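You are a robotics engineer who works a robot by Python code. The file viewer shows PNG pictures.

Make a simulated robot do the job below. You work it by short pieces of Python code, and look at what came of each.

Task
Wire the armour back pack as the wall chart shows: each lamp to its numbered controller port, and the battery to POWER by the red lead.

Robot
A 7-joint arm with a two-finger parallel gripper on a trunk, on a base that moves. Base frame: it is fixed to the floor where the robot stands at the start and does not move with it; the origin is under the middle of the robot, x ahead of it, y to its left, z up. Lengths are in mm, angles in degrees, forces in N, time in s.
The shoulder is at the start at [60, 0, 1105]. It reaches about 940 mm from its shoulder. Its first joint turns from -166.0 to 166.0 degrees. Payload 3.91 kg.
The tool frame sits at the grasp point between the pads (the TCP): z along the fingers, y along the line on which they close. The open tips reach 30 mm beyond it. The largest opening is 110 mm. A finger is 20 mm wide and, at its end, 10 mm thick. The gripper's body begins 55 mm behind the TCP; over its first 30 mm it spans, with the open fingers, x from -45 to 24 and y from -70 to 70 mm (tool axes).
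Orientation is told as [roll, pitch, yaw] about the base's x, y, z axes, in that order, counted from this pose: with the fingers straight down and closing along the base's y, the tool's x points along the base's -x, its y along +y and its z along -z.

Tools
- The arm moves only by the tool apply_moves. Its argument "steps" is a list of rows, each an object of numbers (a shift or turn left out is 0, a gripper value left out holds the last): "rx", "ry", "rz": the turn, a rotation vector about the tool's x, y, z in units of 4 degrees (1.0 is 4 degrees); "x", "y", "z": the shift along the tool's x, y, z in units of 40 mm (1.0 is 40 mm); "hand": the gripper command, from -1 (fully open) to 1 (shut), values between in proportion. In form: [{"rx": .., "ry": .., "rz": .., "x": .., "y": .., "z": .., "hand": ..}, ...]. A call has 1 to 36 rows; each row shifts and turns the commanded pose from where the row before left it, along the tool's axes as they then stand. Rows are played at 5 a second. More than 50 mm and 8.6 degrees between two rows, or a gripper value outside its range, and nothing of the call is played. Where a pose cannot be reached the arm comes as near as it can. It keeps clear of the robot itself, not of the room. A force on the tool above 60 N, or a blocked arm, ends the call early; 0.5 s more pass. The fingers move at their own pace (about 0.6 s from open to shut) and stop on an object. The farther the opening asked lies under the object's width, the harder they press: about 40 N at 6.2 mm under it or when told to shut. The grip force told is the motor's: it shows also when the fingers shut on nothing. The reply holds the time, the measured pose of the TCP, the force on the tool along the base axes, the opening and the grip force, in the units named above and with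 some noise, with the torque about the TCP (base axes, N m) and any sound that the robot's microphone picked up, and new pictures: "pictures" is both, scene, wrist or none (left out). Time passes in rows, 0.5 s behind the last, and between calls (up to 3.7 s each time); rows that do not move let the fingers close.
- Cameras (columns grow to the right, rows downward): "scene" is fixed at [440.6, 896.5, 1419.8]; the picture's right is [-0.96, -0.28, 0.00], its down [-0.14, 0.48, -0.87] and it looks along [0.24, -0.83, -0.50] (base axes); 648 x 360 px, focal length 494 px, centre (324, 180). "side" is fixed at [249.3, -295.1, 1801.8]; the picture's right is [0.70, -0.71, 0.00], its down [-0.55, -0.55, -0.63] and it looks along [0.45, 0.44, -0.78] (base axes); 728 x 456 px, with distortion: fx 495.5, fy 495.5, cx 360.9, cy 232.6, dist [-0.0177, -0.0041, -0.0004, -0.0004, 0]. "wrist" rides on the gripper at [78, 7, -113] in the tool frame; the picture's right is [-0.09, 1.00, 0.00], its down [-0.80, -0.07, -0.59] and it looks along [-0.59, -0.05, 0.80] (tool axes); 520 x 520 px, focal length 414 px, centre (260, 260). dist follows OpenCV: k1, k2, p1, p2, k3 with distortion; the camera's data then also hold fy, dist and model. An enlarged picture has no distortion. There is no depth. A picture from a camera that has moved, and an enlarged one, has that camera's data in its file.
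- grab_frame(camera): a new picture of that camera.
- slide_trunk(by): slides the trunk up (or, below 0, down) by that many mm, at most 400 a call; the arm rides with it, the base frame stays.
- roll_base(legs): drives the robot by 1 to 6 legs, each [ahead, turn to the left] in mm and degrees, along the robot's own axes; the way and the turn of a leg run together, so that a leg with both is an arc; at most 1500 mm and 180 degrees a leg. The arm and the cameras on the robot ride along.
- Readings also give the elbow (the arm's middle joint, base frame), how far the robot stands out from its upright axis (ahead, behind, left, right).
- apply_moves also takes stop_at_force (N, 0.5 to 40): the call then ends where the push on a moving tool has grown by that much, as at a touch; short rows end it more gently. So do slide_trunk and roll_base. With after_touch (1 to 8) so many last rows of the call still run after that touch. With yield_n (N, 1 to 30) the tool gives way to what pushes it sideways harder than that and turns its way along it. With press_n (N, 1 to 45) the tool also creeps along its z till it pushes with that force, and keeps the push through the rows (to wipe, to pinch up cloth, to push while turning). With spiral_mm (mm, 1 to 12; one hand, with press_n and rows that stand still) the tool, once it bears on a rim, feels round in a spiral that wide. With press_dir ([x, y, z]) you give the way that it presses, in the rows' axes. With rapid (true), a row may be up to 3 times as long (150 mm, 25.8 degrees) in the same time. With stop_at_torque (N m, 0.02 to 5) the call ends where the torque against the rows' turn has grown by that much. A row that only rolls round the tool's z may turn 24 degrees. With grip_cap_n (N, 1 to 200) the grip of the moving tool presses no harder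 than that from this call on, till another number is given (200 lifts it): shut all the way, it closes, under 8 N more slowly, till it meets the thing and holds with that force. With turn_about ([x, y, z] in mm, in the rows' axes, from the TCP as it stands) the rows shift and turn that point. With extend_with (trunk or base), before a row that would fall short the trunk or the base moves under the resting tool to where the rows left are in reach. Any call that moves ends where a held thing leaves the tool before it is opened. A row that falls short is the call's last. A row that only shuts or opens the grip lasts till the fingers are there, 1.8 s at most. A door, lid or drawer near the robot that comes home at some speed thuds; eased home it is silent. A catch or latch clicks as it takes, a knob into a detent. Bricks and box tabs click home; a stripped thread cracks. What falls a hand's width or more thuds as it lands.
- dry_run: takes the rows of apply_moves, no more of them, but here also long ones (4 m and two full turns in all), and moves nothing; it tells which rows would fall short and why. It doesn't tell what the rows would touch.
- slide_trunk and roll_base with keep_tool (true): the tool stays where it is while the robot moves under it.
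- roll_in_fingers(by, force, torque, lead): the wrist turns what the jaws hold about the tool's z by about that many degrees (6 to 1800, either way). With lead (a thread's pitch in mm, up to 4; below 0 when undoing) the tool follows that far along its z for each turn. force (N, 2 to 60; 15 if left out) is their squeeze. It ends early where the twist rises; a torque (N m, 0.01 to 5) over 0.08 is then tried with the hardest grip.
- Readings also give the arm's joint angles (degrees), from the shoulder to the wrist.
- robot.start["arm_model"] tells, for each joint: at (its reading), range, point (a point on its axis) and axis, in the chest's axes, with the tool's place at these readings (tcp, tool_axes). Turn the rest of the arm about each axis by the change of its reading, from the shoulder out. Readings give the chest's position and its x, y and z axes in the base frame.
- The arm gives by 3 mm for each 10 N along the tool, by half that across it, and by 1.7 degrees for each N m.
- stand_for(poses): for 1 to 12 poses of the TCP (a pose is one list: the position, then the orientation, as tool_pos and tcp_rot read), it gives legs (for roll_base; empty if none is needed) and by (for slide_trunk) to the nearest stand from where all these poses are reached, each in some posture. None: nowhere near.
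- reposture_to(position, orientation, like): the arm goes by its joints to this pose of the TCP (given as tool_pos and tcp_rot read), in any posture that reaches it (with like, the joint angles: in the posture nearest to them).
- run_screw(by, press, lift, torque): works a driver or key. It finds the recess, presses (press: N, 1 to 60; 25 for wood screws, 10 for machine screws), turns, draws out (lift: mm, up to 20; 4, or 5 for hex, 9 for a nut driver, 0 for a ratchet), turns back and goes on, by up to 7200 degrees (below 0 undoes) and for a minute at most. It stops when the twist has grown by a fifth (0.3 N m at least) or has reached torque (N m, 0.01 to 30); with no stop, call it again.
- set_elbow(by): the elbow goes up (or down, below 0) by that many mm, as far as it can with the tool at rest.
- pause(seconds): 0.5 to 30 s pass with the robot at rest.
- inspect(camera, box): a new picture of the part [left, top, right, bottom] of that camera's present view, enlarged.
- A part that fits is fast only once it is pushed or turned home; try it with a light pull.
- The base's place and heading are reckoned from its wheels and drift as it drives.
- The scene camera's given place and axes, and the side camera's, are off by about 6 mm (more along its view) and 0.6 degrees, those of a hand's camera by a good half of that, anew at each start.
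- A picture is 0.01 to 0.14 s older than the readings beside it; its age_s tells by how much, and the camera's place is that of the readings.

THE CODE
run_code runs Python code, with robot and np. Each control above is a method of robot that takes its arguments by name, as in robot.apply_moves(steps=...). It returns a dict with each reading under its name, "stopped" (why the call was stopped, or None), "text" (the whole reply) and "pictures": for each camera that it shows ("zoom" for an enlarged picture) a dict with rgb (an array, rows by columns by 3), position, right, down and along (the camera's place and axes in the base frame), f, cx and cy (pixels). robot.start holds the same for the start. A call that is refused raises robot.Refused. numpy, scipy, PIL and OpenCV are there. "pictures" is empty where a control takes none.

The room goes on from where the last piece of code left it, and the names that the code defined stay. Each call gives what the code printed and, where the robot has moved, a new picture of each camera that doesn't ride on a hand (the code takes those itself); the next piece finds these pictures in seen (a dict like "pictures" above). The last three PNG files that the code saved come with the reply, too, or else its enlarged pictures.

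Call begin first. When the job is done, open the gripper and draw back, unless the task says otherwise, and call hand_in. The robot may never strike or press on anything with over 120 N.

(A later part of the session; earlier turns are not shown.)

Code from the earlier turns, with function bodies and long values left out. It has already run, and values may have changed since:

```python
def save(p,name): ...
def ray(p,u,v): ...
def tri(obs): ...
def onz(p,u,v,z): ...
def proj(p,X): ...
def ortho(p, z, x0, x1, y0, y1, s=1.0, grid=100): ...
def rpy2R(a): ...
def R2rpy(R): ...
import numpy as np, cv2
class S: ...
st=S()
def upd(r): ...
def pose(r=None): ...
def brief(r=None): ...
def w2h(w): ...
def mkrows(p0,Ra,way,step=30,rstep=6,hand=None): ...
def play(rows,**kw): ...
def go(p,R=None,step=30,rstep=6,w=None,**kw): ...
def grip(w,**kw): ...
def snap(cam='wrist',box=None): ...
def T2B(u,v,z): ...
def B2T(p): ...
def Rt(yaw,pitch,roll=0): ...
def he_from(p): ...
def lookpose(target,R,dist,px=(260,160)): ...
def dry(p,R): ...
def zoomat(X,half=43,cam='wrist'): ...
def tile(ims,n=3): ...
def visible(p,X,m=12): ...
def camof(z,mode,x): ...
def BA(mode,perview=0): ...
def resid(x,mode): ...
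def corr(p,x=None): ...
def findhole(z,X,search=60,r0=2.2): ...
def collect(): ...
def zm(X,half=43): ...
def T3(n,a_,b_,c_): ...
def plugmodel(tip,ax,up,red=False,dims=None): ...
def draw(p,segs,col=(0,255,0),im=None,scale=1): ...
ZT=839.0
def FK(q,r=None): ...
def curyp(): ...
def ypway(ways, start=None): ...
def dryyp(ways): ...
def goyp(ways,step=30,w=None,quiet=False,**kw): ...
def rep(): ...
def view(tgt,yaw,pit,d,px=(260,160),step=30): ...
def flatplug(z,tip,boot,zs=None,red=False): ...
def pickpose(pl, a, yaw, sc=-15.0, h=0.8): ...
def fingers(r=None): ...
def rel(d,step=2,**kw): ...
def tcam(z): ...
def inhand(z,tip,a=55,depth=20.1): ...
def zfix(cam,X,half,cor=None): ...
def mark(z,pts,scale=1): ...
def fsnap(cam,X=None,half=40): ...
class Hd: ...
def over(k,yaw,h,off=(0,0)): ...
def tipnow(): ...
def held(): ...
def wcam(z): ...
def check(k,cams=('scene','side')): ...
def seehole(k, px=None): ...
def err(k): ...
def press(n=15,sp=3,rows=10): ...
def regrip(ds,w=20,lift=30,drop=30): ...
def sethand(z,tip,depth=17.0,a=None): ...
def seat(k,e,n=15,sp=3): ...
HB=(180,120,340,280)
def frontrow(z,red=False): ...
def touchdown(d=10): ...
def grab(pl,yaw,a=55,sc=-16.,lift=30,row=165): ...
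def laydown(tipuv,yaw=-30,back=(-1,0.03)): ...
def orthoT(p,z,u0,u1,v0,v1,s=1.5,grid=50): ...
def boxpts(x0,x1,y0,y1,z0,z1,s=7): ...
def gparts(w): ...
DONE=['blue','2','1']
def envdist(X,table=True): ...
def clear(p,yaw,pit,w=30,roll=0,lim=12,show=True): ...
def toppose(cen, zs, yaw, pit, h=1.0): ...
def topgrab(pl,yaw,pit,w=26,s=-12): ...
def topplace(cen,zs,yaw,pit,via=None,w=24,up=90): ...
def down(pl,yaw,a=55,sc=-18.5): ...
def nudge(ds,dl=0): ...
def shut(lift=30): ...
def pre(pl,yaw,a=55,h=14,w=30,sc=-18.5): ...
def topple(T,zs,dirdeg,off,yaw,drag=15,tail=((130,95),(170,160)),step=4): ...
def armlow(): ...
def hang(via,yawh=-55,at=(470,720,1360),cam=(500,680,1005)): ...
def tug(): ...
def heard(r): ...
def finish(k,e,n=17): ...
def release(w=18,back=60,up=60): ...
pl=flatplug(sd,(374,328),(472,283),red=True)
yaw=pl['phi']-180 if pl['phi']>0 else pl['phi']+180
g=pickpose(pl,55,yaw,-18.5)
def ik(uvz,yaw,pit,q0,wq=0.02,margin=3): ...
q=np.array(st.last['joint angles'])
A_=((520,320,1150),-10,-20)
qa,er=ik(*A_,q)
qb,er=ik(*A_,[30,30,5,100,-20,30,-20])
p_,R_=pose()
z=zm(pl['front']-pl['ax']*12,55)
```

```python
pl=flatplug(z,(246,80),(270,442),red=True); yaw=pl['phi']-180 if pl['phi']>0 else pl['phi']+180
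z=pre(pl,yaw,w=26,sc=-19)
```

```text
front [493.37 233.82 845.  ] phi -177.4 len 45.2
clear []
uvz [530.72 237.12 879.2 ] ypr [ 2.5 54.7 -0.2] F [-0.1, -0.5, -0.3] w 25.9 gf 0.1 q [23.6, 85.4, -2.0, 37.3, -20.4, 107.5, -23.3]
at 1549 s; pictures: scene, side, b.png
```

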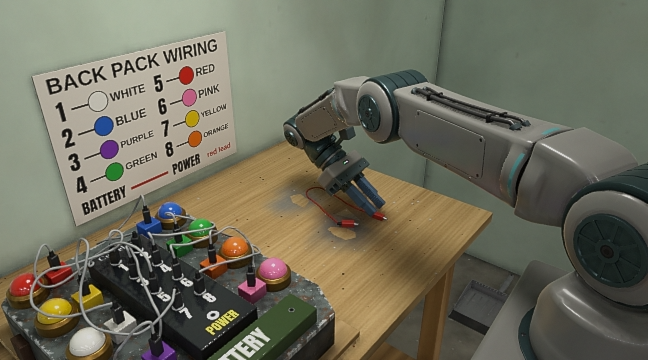

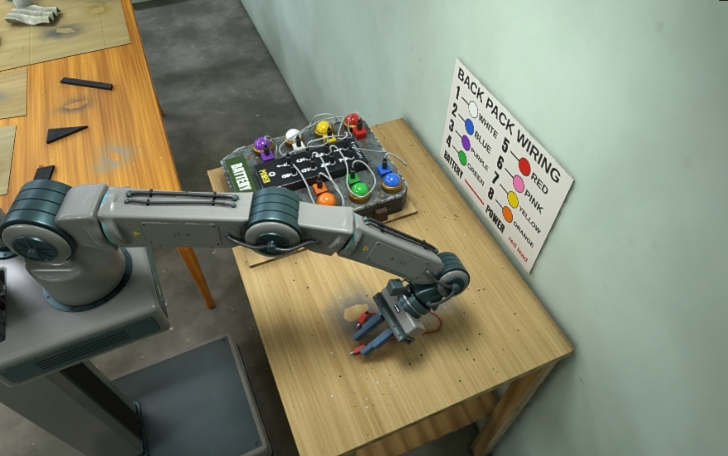

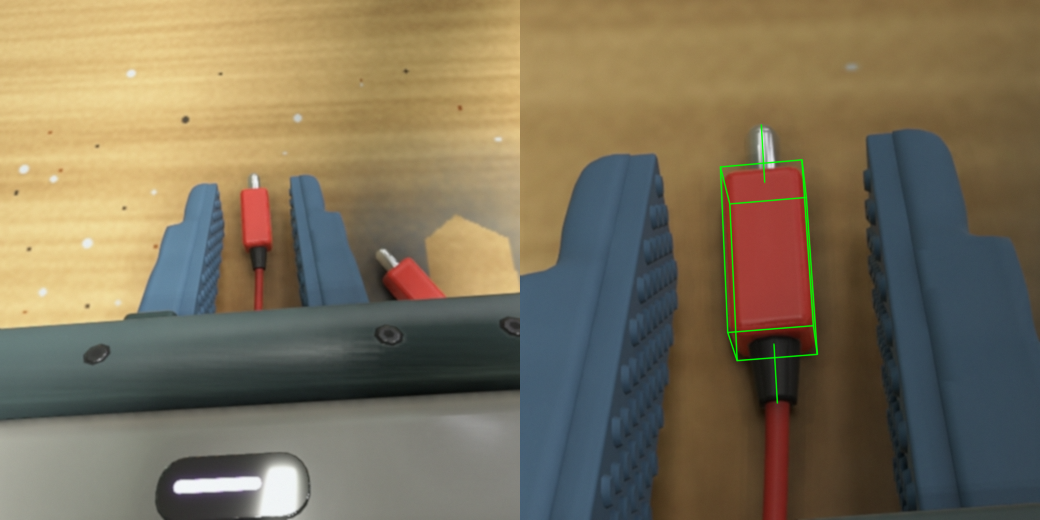

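```python
z1=grab(pl,yaw,sc=-18.5)
```

```text
touch [-1.08 -0.94 -0.1 ]
front (np.int32(178), np.float64(250.12310883975104), np.int32(197))
front (np.int32(166), np.float64(259.5114519427403), np.int32(196))
uvz [530.77 234.87 897.2 ] ypr [ 2.6 55.7  0. ] F [-0.21, -0.11, -0.36] w 10.6 gf 40.0 q [23.6, 83.9, -2.4, 38.1, -20.5, 108.9, -24.0] 
(np.int32(162), np.float64(242.3923447721795), np.int32(193))
at 1556 s; pictures: scene, side, a.png
```

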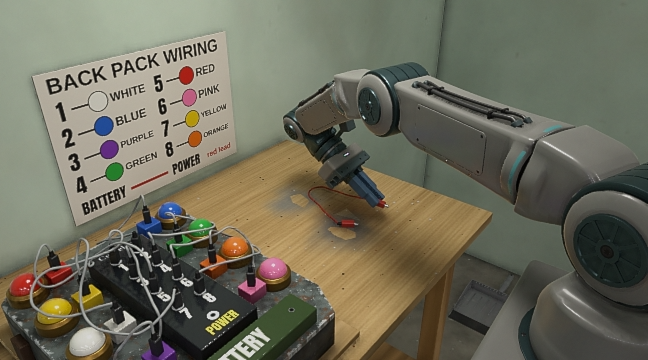

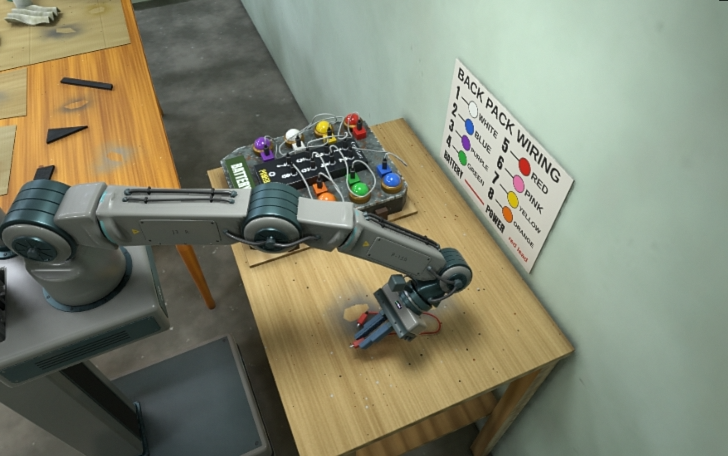

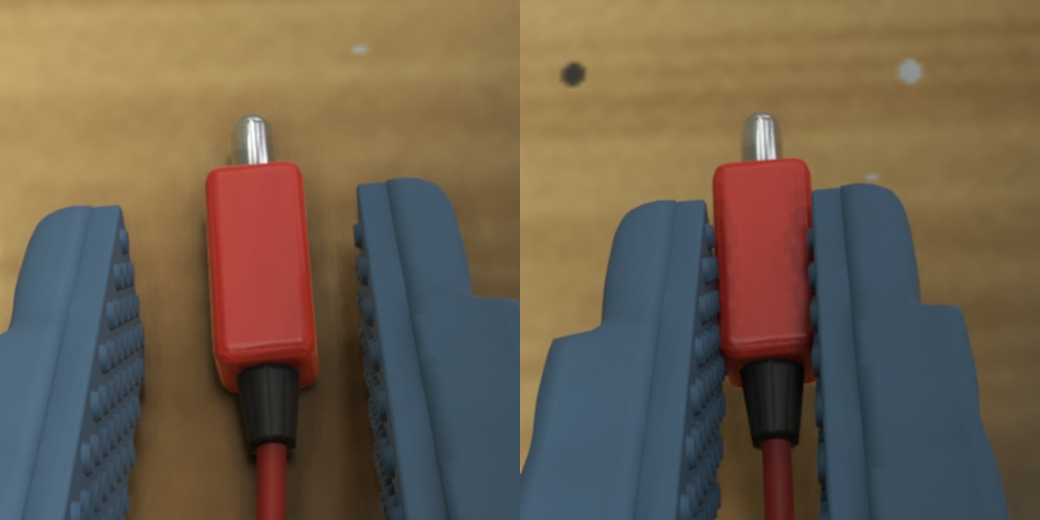

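```python
sethand(z1,(240,112))
via=[((535,260,1000),0,45),((535,310,1150),-25,5),((520,340,1230),-50,-30)]
at=(450,440,1255)
for yB in (-55,-35,-15,0,20,50,70): print(yB,clear(over('B',yB,-10),yB,-35,18,show=False)[:3])
t=dryyp(via+[(at,-55,-35),((590,450,1040),-55,-35),((500,540,1060),-45,-35),(over('B',-45,50),-45,-35),(over('B',-45,-12),-45,-35)]); print(t)
```

```text
H.t [12.76  0.06 47.87]
-55 [(6.4, 'tip', 'batt')]
-35 [(6.4, 'tip', 'batt')]
-15 [(6.4, 'tip', 'batt')]
0 [(6.4, 'tip', 'batt')]
20 [(6.4, 'tip', 'batt')]
50 [(6.4, 'tip', 'batt')]
70 [(6.4, 'tip', 'batt')]
every row is in reach
at 1556 s; pictures: scene, side
```

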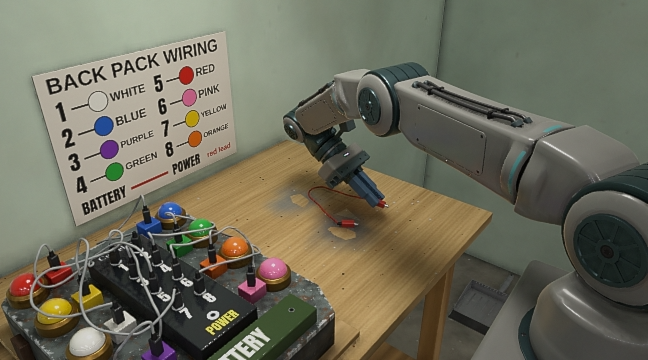

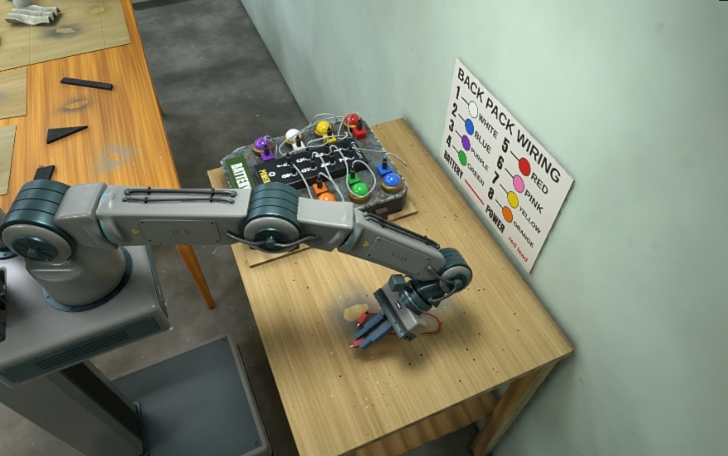

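```python
a,b=hang(via,yawh=-55,at=at,cam=(475,395,905))
```

```text
uvz [ 446.81  440.38 1251.3 ] ypr [-55.  -34.9   0.4] F [0.9, -0.5, -0.3] w 10.6 gf 40.2 q [-0.2, -7.1, 1.4, 123.8, -38.9, 49.5, 79.8]
at 1570 s; pictures: scene, side, b.png
```

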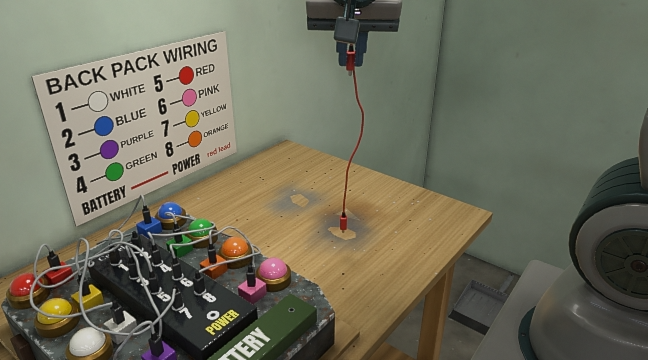

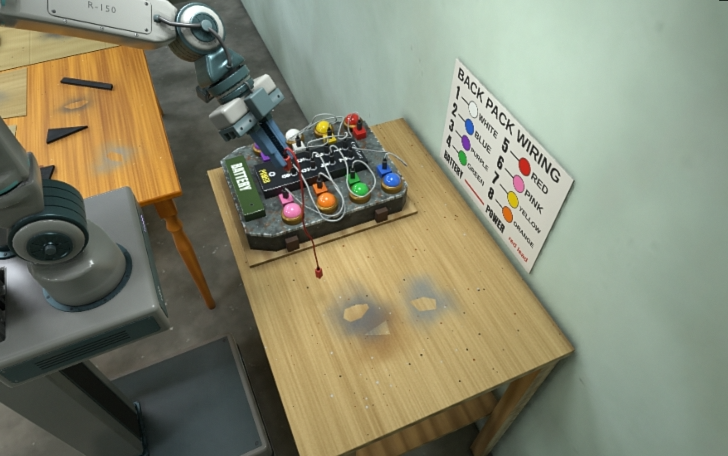

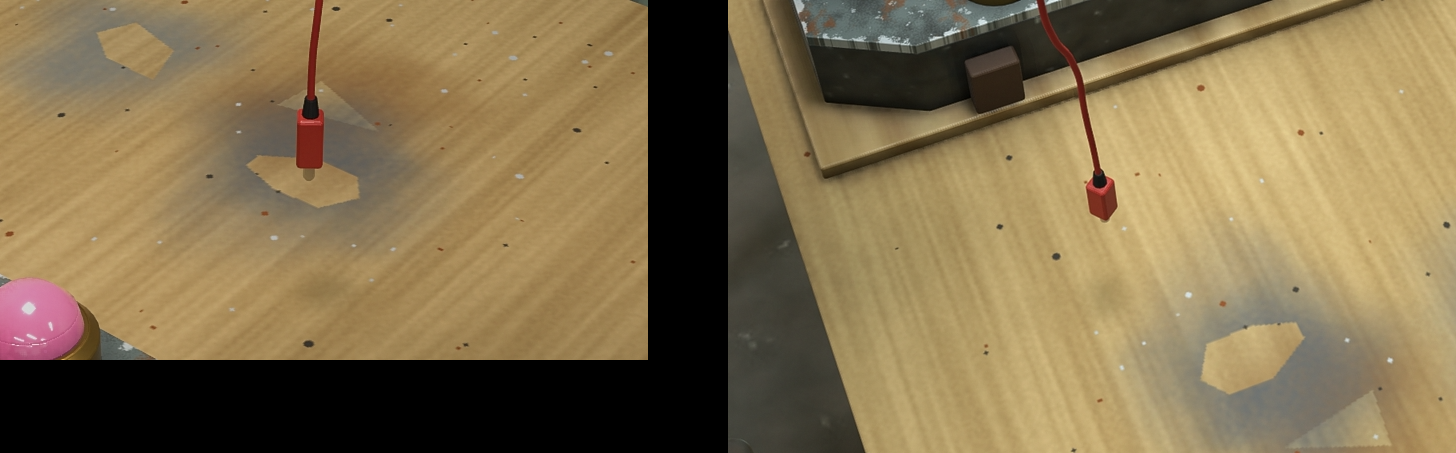

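```python
X,e=tri([(a,309,180),(b,1105-728,222)]); X=B2T(X); off=X-curyp()[0]; print(X,e,off)
T=(432,442); d_=np.array([np.cos(np.radians(-6)),np.sin(np.radians(-6)),0]); g0=np.array([*T,ZT])-off
t=dryyp([(g0-d_*15+[0,0,30],-55,-35),(g0,-55,-35),(g0+d_*95-[0,0,52],-55,-35),(g0+d_*188-[0,0,160],-55,-35)]); print(t)
if 'every row' in t:
    topple(T,ZT,-6,off,-55,drag=18)
    tile([fsnap('side',T2B(480,440,ZT),90),fsnap('scene',T2B(500,440,ZT+60),90)],2).save('a.png')
```

```text
[482.92 395.47 902.75] [0.07, 0.07] [  36.17  -44.78 -348.25]
every row is in reach
uvz [ 581.55  466.57 1026.8 ] ypr [-55.2 -34.9   0.1] F [0.3, 0.7, 0.5] w 10.6 gf 39.8 q [-1.8, 31.9, 3.3, 114.4, -67.9, 34.4, 118.7]
at 1590 s; pictures: scene, side, a.png
```

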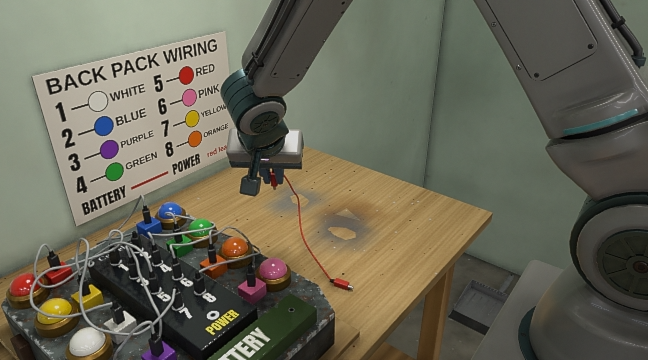

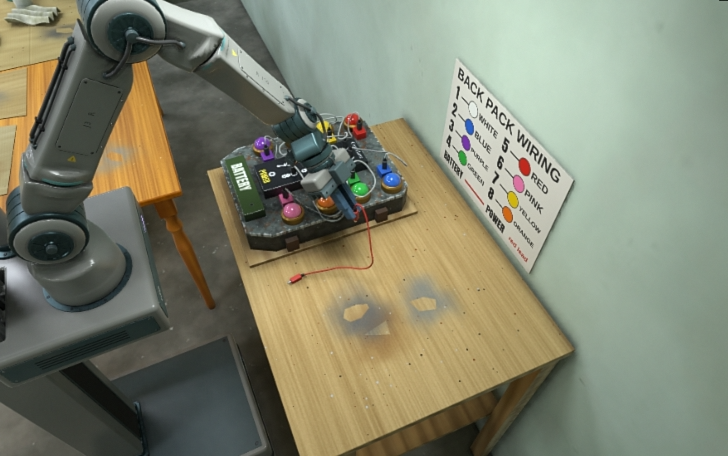

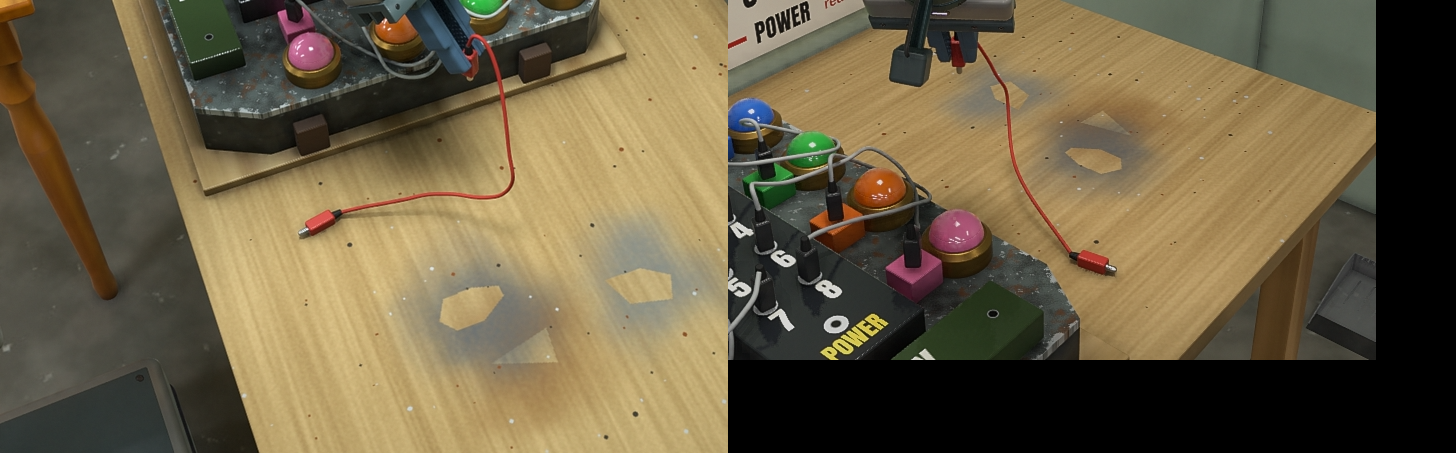

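```python
yB=-45
W=[((490,505,1032),-50,-35),((405,570,1030),yB,-35),(over('B',yB,30),yB,-35)]
for w_ in W: clear(w_[0],w_[1],w_[2],12)
t=dryyp(W+[(over('B',yB,-13),yB,-35)]); print(t)
if 'every row' in t:
    goyp(W,step=9,stop_at_force=4); goyp([(over('B',yB,5),yB,-35)],step=8,stop_at_force=4); armlow()
    e=err('B'); check('B')
```

```text
clear []
clear []
clear []
every row is in reach
uvz [ 393.48  638.14 1017.2 ] ypr [-45.4 -35.2   0. ] F [-0.3, 0.8, 0.3] w 10.6 gf 40.1 q [-26.4, 21.5, 12.7, 139.7, -72.4, 42.0, 149.9] 
uvz [391.56 638.86 995.8 ] ypr [-44.9 -34.7   0.1] F [-0.7, -0.6, -0.3] w 10.6 gf 39.8 q [-27.4, 25.3, 11.5, 140.2, -77.8, 40.4, 155.9] 
arm clear 166 batt elbow [ 228.53  619.78 1489.41]
tip-hole [-0.62  1.05  7.08] (reading [-0.28  1.04  7.42] ) [ 97.16 262.91 268.95   3.35]
tip-socket [-0.32  1.13  7.42] F [-0.14, -0.01, -0.14]
at 1604 s; pictures: scene, side, a.png
```

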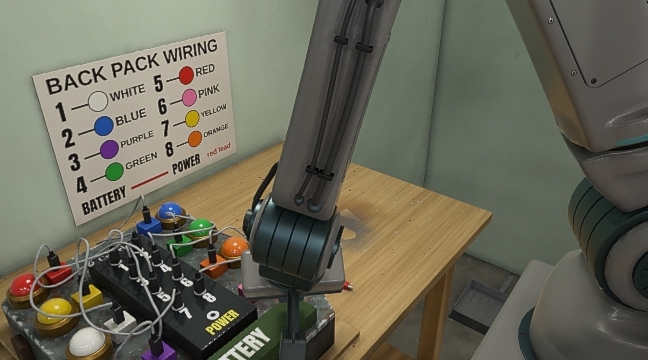

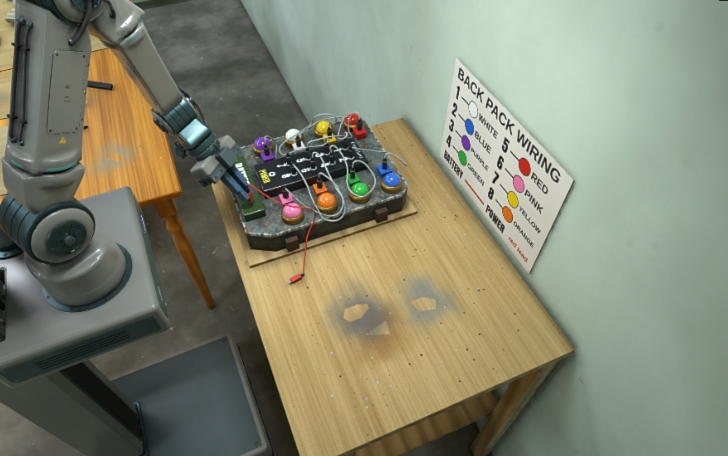

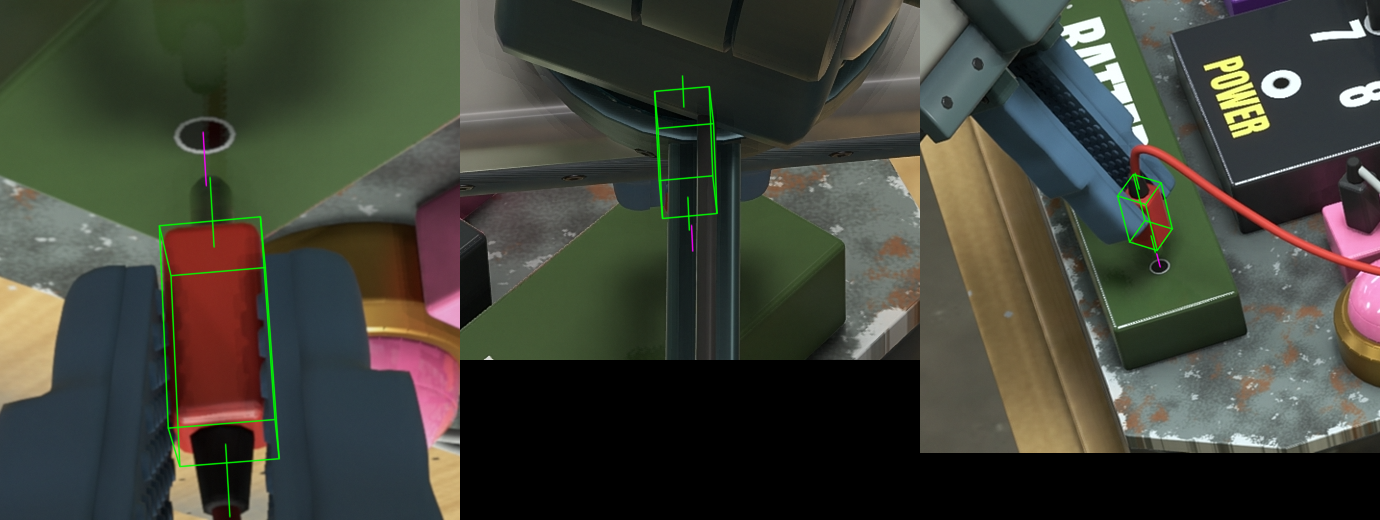

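```python
ok=finish('B',e); print(ok,DONE)
```

```text
tip-hole [0.22 0.36 3.63] (reading [0.08 0.43 3.42] ) [ 79.63 256.46 254.33   3.38]
uvz [390.31 640.62 978.6 ] ypr [-44.9 -36.8   0.1] F [-0.73, 0.97, 6.42] w 10.6 gf 39.8 q [-29.5, 28.9, 10.6, 140.1, -82.1, 42.1, 162.2] STOP:stopped in row 10: it sank and bears again, or is held from two sides; the commanded pose is now the measured one
    ['the tool went since the first touch: [-0.4, 1.3, -7.2]', 'heard: snap', 'stopped in row 10: it sank and bears again, or is held from two sides; the commanded pose is now the measured one']
depth [-0.43  1.82 -9.57] F [-2.08, -0.61, 1.04] SNAP
uvz [ 365.11  665.41 1085.9 ] ypr [-45.  -36.7  -0. ] F [-0.2, -0.6, -0.1] w 17.6 gf 0.1 q [-29.0, 10.5, 17.4, 138.5, -56.7, 49.8, 137.1] 
True ['blue', '2', '1', 'white', '3', 'purple', '5', 'red', 'yellow', '7', 'green', '4', '6', 'pink', 'orange', '8', 'B']
at 1613 s; pictures: scene, side, c.png
```

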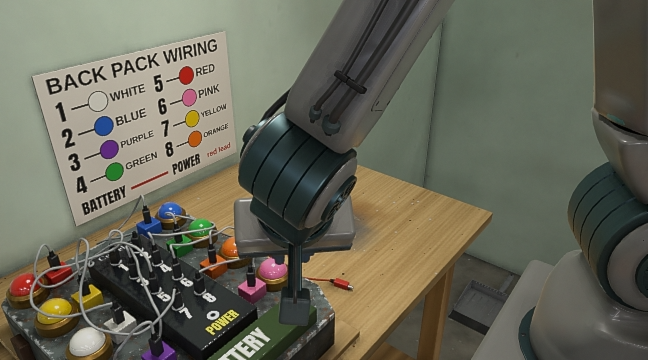

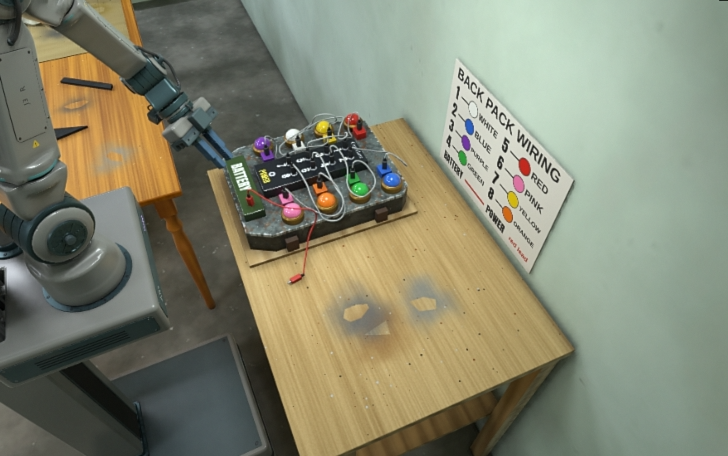

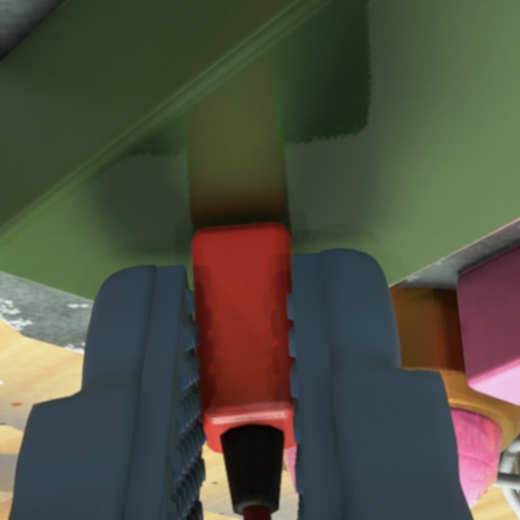

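```python
sd=fsnap('side',T2B(450,470,ZT+20),70); sc_=fsnap('scene',T2B(450,470,ZT+20),70)
tile([sd,sc_],2).save('a.png')
```

```text
at 1613 s; pictures: a.png
```

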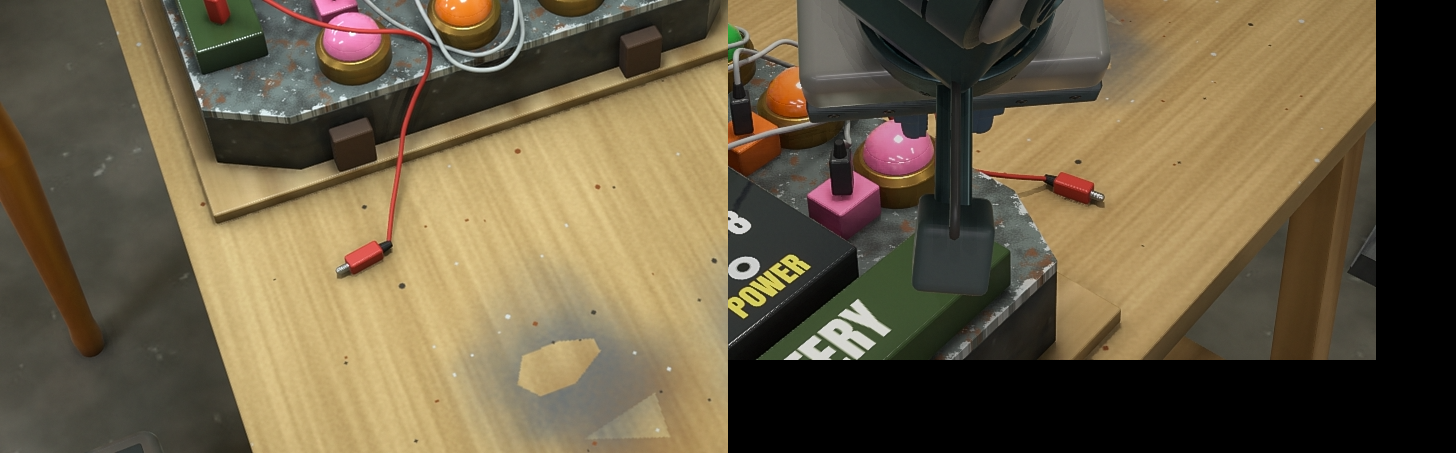

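```python
pl=flatplug(sd,(336,273),(392,245),red=True)
yaw=pl['phi']-180 if pl['phi']>0 else pl['phi']+180
g=pickpose(pl,55,yaw,-18.5); print(g,yaw); clear(g,yaw,55,26,lim=25)
for dy in (-4,-8): clear(pickpose(pl,55,yaw+dy,-18.5),yaw+dy,55,26,lim=25)
Wa=[((420,540,1120),-35,-25),((470,420,1100),-10,15),(g+[0,-10,150],yaw,45),(g+[0,0,70],yaw,55)]
print(dryyp(Wa+[(g-[0,0,3],yaw,55)]))
for q0 in ([0,60,0,80,0,100,0],[40,85,60,65,140,-110,-140],[-30,85,-60,65,40,110,-40]):
    qq,er=ik(g,yaw,55,q0); print(qq.round(),round(er,2),B2T(FK(qq)[2][3]).round())
```

```text
front [430.28 451.94 845.  ] phi -171.7 len 44.7
[467.23 457.34 865.2 ] 8.310143720435889
clear [(-3.4, 'body', 'pack'), (10.5, 'body', 'plate'), (12.9, 'body', 'lamp'), (18.0, 'body', 'clamp'), (20.1, 'body', 'table'), (21.7, 'j6', 'lamp')]
clear [(4.0, 'body', 'pack'), (15.4, 'body', 'plate'), (17.5, 'body', 'lamp'), (20.1, 'body', 'table'), (22.3, 'body', 'clamp')]
clear [(11.8, 'body', 'pack'), (20.1, 'body', 'table'), (21.1, 'body', 'plate'), (23.9, 'body', 'lamp')]
every row is in reach
[ 3. 68. -2. 82. -8. 84. -7.] 0.0 [ 426.  503. 1267.]
[  38.   87.   57.   82.  126. -107. -152.] 0.0 [ 381.  314. 1162.]
[-30.  89. -60.  82.  40.  96. -47.] 0.0 [ 403.  688. 1151.]
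at 1613 s; pictures: scene, side
```

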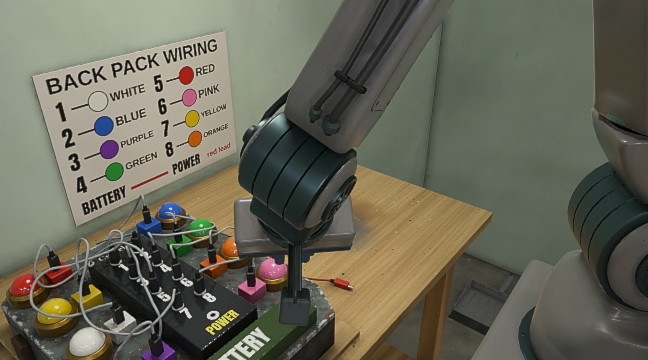

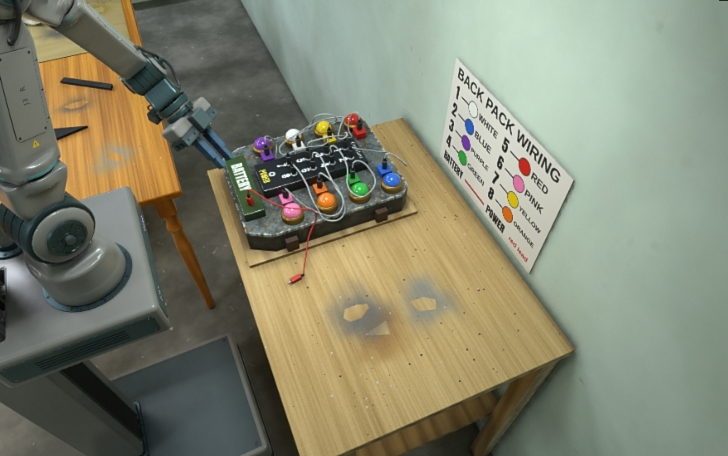

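```python
yw=-3
g=pickpose(pl,55,yw,-18.5); clear(g,yw,55,26,lim=25); clear(g+[0,0,70],yw,55,26,lim=25)
Wa=[((420,540,1120),-35,-25),((470,420,1100),-10,15),(g+[0,-15,150],yw,45),(g+[0,-8,90],yw,55)]
t=dryyp(Wa+[(g-[0,0,3],yw,55)]); print(t)
goyp(Wa,step=18,w=26,stop_at_force=6); armlow(); upd(robot.pause(seconds=0.6))
z=zm(pl['front']-pl['ax']*8,55); tile([z,corr(snap())],2).save('a.png')
tile([fsnap('side',T2B(490,500,ZT+50),70),fsnap('scene',T2B(490,500,ZT+70),70)],2).save('b.png')
```

```text
clear [(15.1, 'body', 'pack'), (20.1, 'body', 'table')]
clear []
every row is in reach
uvz [468.55 445.62 955.9 ] ypr [-2.9 54.7  0. ] F [0.2, 0.3, 0.2] w 25.5 gf 0.1 q [8.5, 58.2, -0.9, 84.8, -3.8, 91.5, -3.7] 
arm clear 107 lamp elbow [ 399.3   474.21 1329.83]
at 1631 s; pictures: scene, side, a.png, b.png
```

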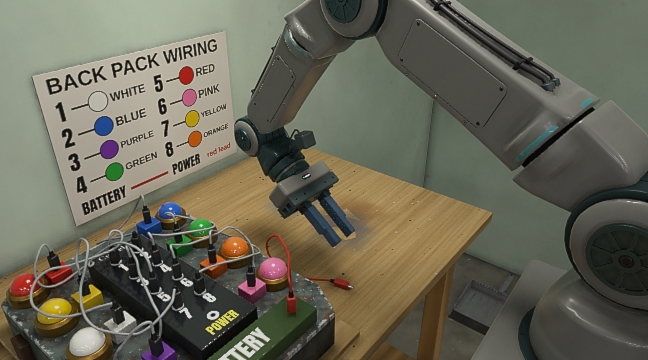

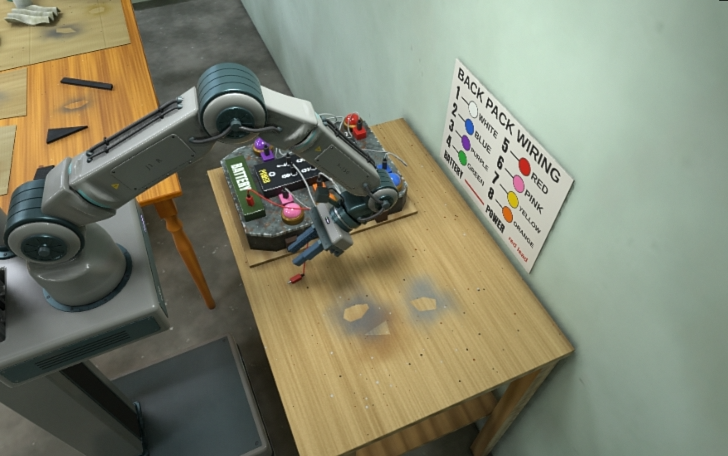

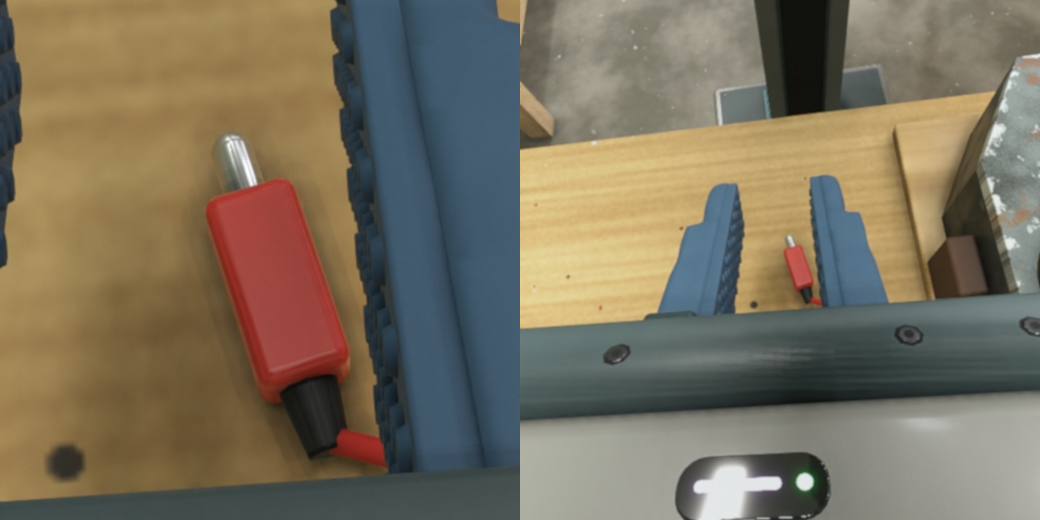

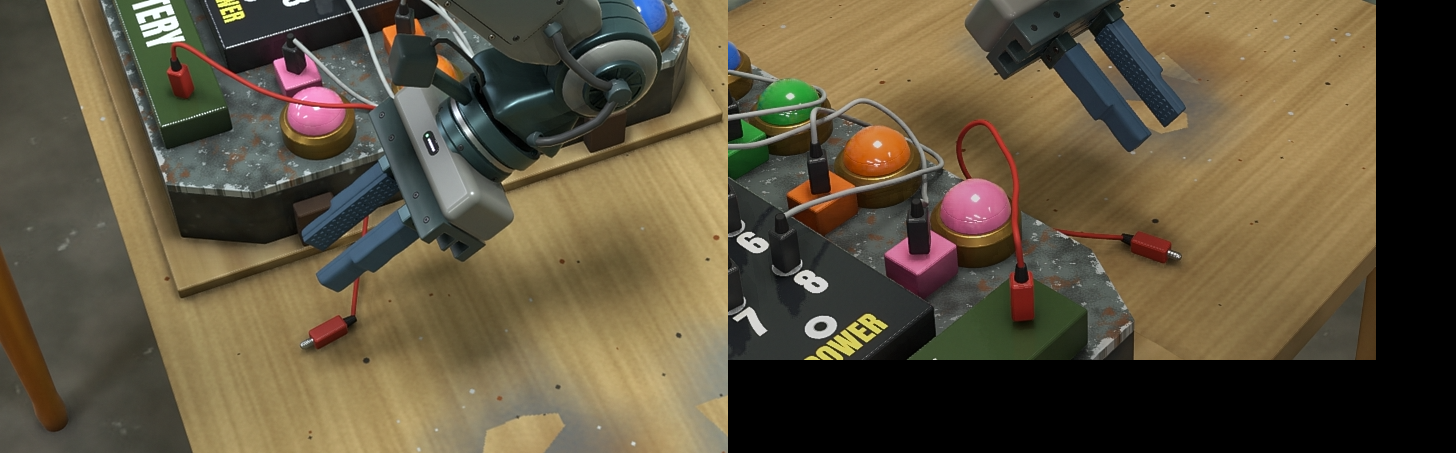

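```python
pl=flatplug(z,(226,133),(326,453),red=True)
g=pickpose(pl,55,yw,-19); clear(g,yw,55,26,lim=25)
goyp([(g+[0,-8,45],yw,55),(g+[0,0,16],yw,55)],step=6,stop_at_force=4); upd(robot.pause(seconds=0.6))
z=wcam(snap('wrist',(170,130,350,310))); sg=plugmodel(pl['tip'],pl['ax'],np.array([0,0,1.]),True)
tile([wcam(snap()),draw(z,sg)],2).save('a.png')
tile([fsnap('side',T2B(490,500,ZT+50),70),fsnap('scene',T2B(490,500,ZT+70),70)],2).save('b.png')
```

```text
front [429.96 452.17 845.  ] phi -170.3 len 44.8
clear [(14.4, 'body', 'pack'), (20.1, 'body', 'table')]
uvz [466.84 454.   880.7 ] ypr [-2.6 55.   0.3] F [0.2, 0.9, -0.1] w 25.5 gf 0.1 q [8.0, 67.1, -0.5, 81.2, -3.2, 86.7, -2.9]
at 1635 s; pictures: scene, side, a.png, b.png
```

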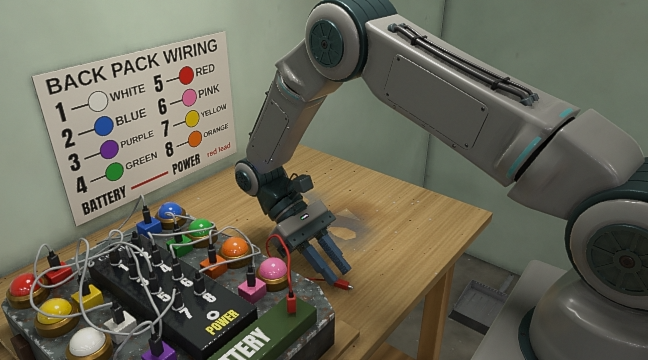

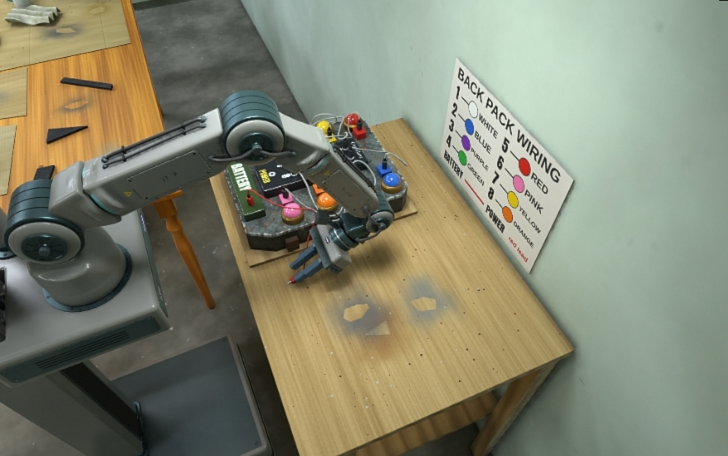

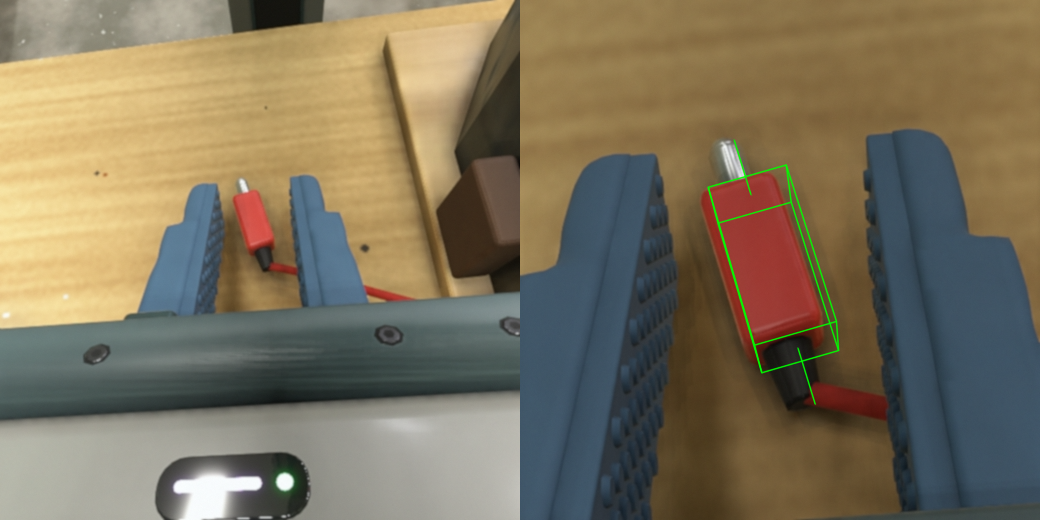

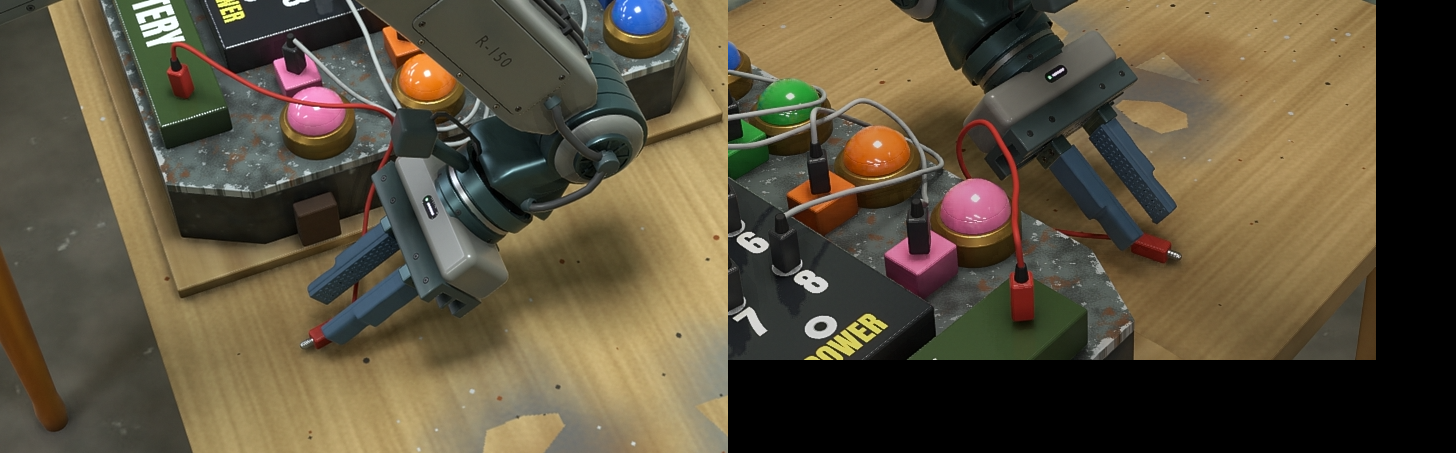

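```python
pl=flatplug(z,(202,139),(279,406),red=True)
z0=down(pl,yw,sc=-18.5)
grip(0); zc=wcam(snap('wrist',HB)); rep(); grip(17); zo=wcam(snap('wrist',HB))
print(frontrow(zc,True),frontrow(zo,True)); tile([z0,zc,zo],3).save('a.png')
```

```text
front [429.68 450.21 845.  ] phi -171.0 len 45.3
touch [ 1.36 -0.19  0.  ]
uvz [468.22 451.97 865.2 ] ypr [-3.1 55.3  0. ] F [-0.08, 0.09, 0.78] w 10.6 gf 40.2 q [8.1, 69.3, -0.7, 79.5, -3.2, 86.5, -2.8] 
(np.int32(173), np.float64(243.92637338823275), np.int32(200)) (np.int32(173), np.float64(248.12967873533913), np.int32(196))
at 1639 s; pictures: scene, side, a.png
```

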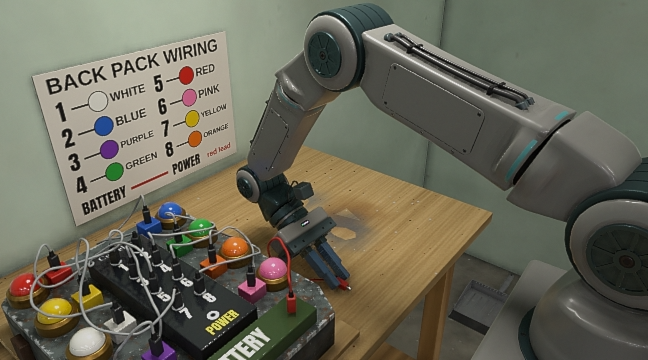

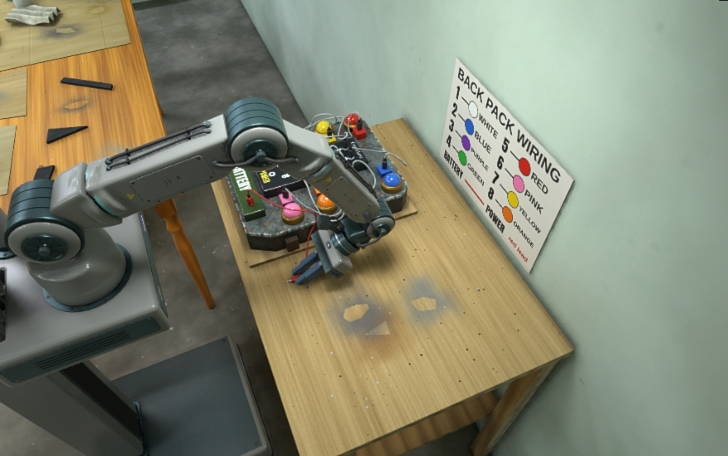

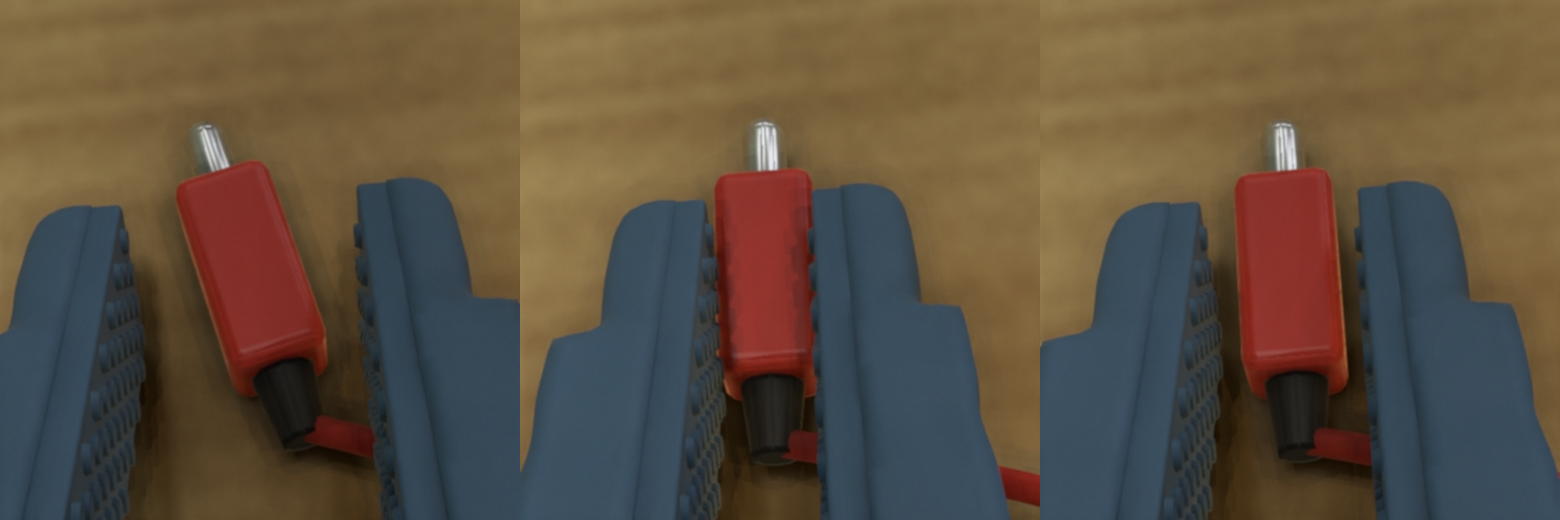

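```python
z1=shut(30); print(frontrow(z1,True))
sethand(z1,(243,121))
for yP in (-70,-55,-40,-25,-10,0,15,30): print(yP,clear(over('P',yP,-10),yP,-35,18,lim=30,show=False)[:4])
```

```text
uvz [466.91 452.52 894.4 ] ypr [-3.1 55.3  0. ] F [-0.5, 0.1, -0.07] w 10.9 gf 40.3 q [8.1, 65.3, -0.8, 82.0, -3.2, 87.9, -2.9] 
(np.int32(171), np.float64(244.57734330074754), np.int32(178))
H.t [12.    0.37 46.77]
-70 [(5.2, 'tip', 'ctrl'), (22.4, 'finger', 'plug7'), (26.6, 'tip', 'plug8'), (26.7, 'finger', 'ctrl')]
-55 [(5.2, 'tip', 'ctrl'), (25.5, 'tip', 'plug7'), (26.7, 'finger', 'ctrl'), (26.8, 'finger', 'plug7')]
-40 [(5.2, 'tip', 'ctrl'), (25.2, 'tip', 'plug7'), (26.7, 'finger', 'ctrl')]
-25 [(5.2, 'tip', 'ctrl'), (26.7, 'finger', 'ctrl'), (27.2, 'tip', 'plug7')]
-10 [(5.2, 'tip', 'ctrl'), (26.7, 'finger', 'ctrl')]
0 [(5.2, 'tip', 'ctrl'), (26.7, 'finger', 'ctrl')]
15 [(5.2, 'tip', 'ctrl'), (26.7, 'finger', 'ctrl'), (28.8, 'tip', 'plug8')]
30 [(5.2, 'tip', 'ctrl'), (25.6, 'tip', 'plug8'), (26.7, 'finger', 'ctrl')]
at 1641 s; pictures: scene, side, a.png
```

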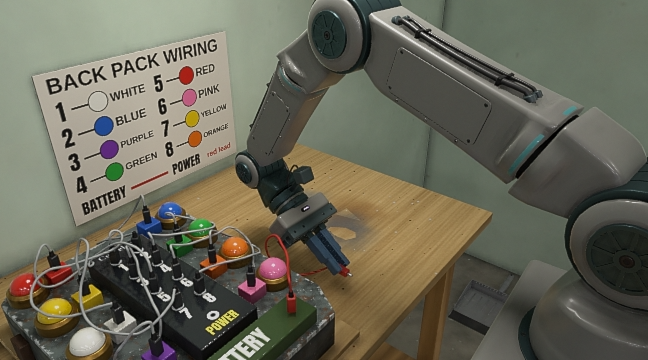

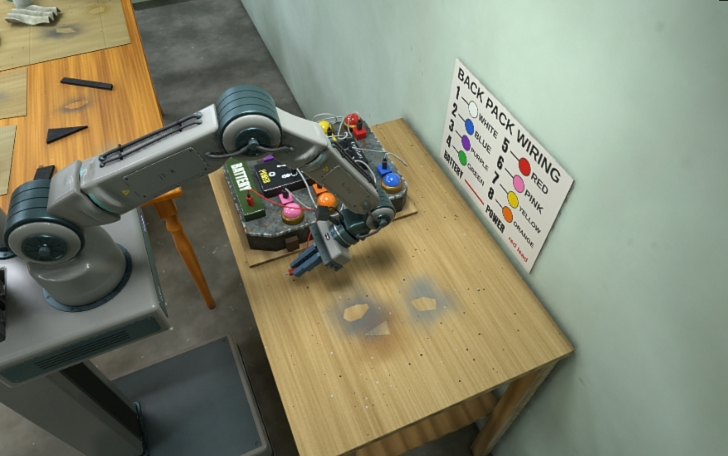

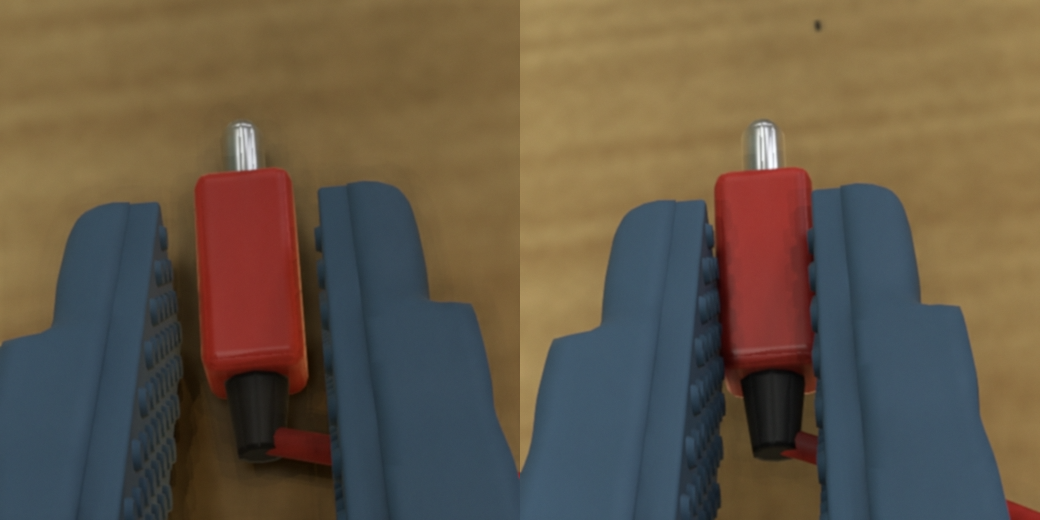

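```python
yP=-35
W=[((465,440,975),-3,55),((475,445,1050),-15,15),((480,470,1085),-35,-35)]
W2=[((470,600,1090),yP,-35),(over('P',yP,70),yP,-35),(over('P',yP,30),yP,-35)]
t=dryyp(W+W2+[(over('P',yP,-14),yP,-35)]); print(t)
if 'every row' in t:
    goyp(W,step=12); armlow()
    tile([fsnap('side',T2B(470,560,970),100),fsnap('scene',T2B(470,560,1000),110)],2).save('a.png')
```

```text
every row is in reach
uvz [ 479.36  470.38 1086.4 ] ypr [-34.7 -35.1  -0.1] F [-0.3, -0.3, -0.5] w 10.9 gf 40.1 q [-50.2, 16.4, -53.0, 137.2, -61.2, 8.6, 96.5] 
arm clear 223 plugB elbow [ 163.51  602.34 1519.68]
at 1647 s; pictures: scene, side, a.png
```

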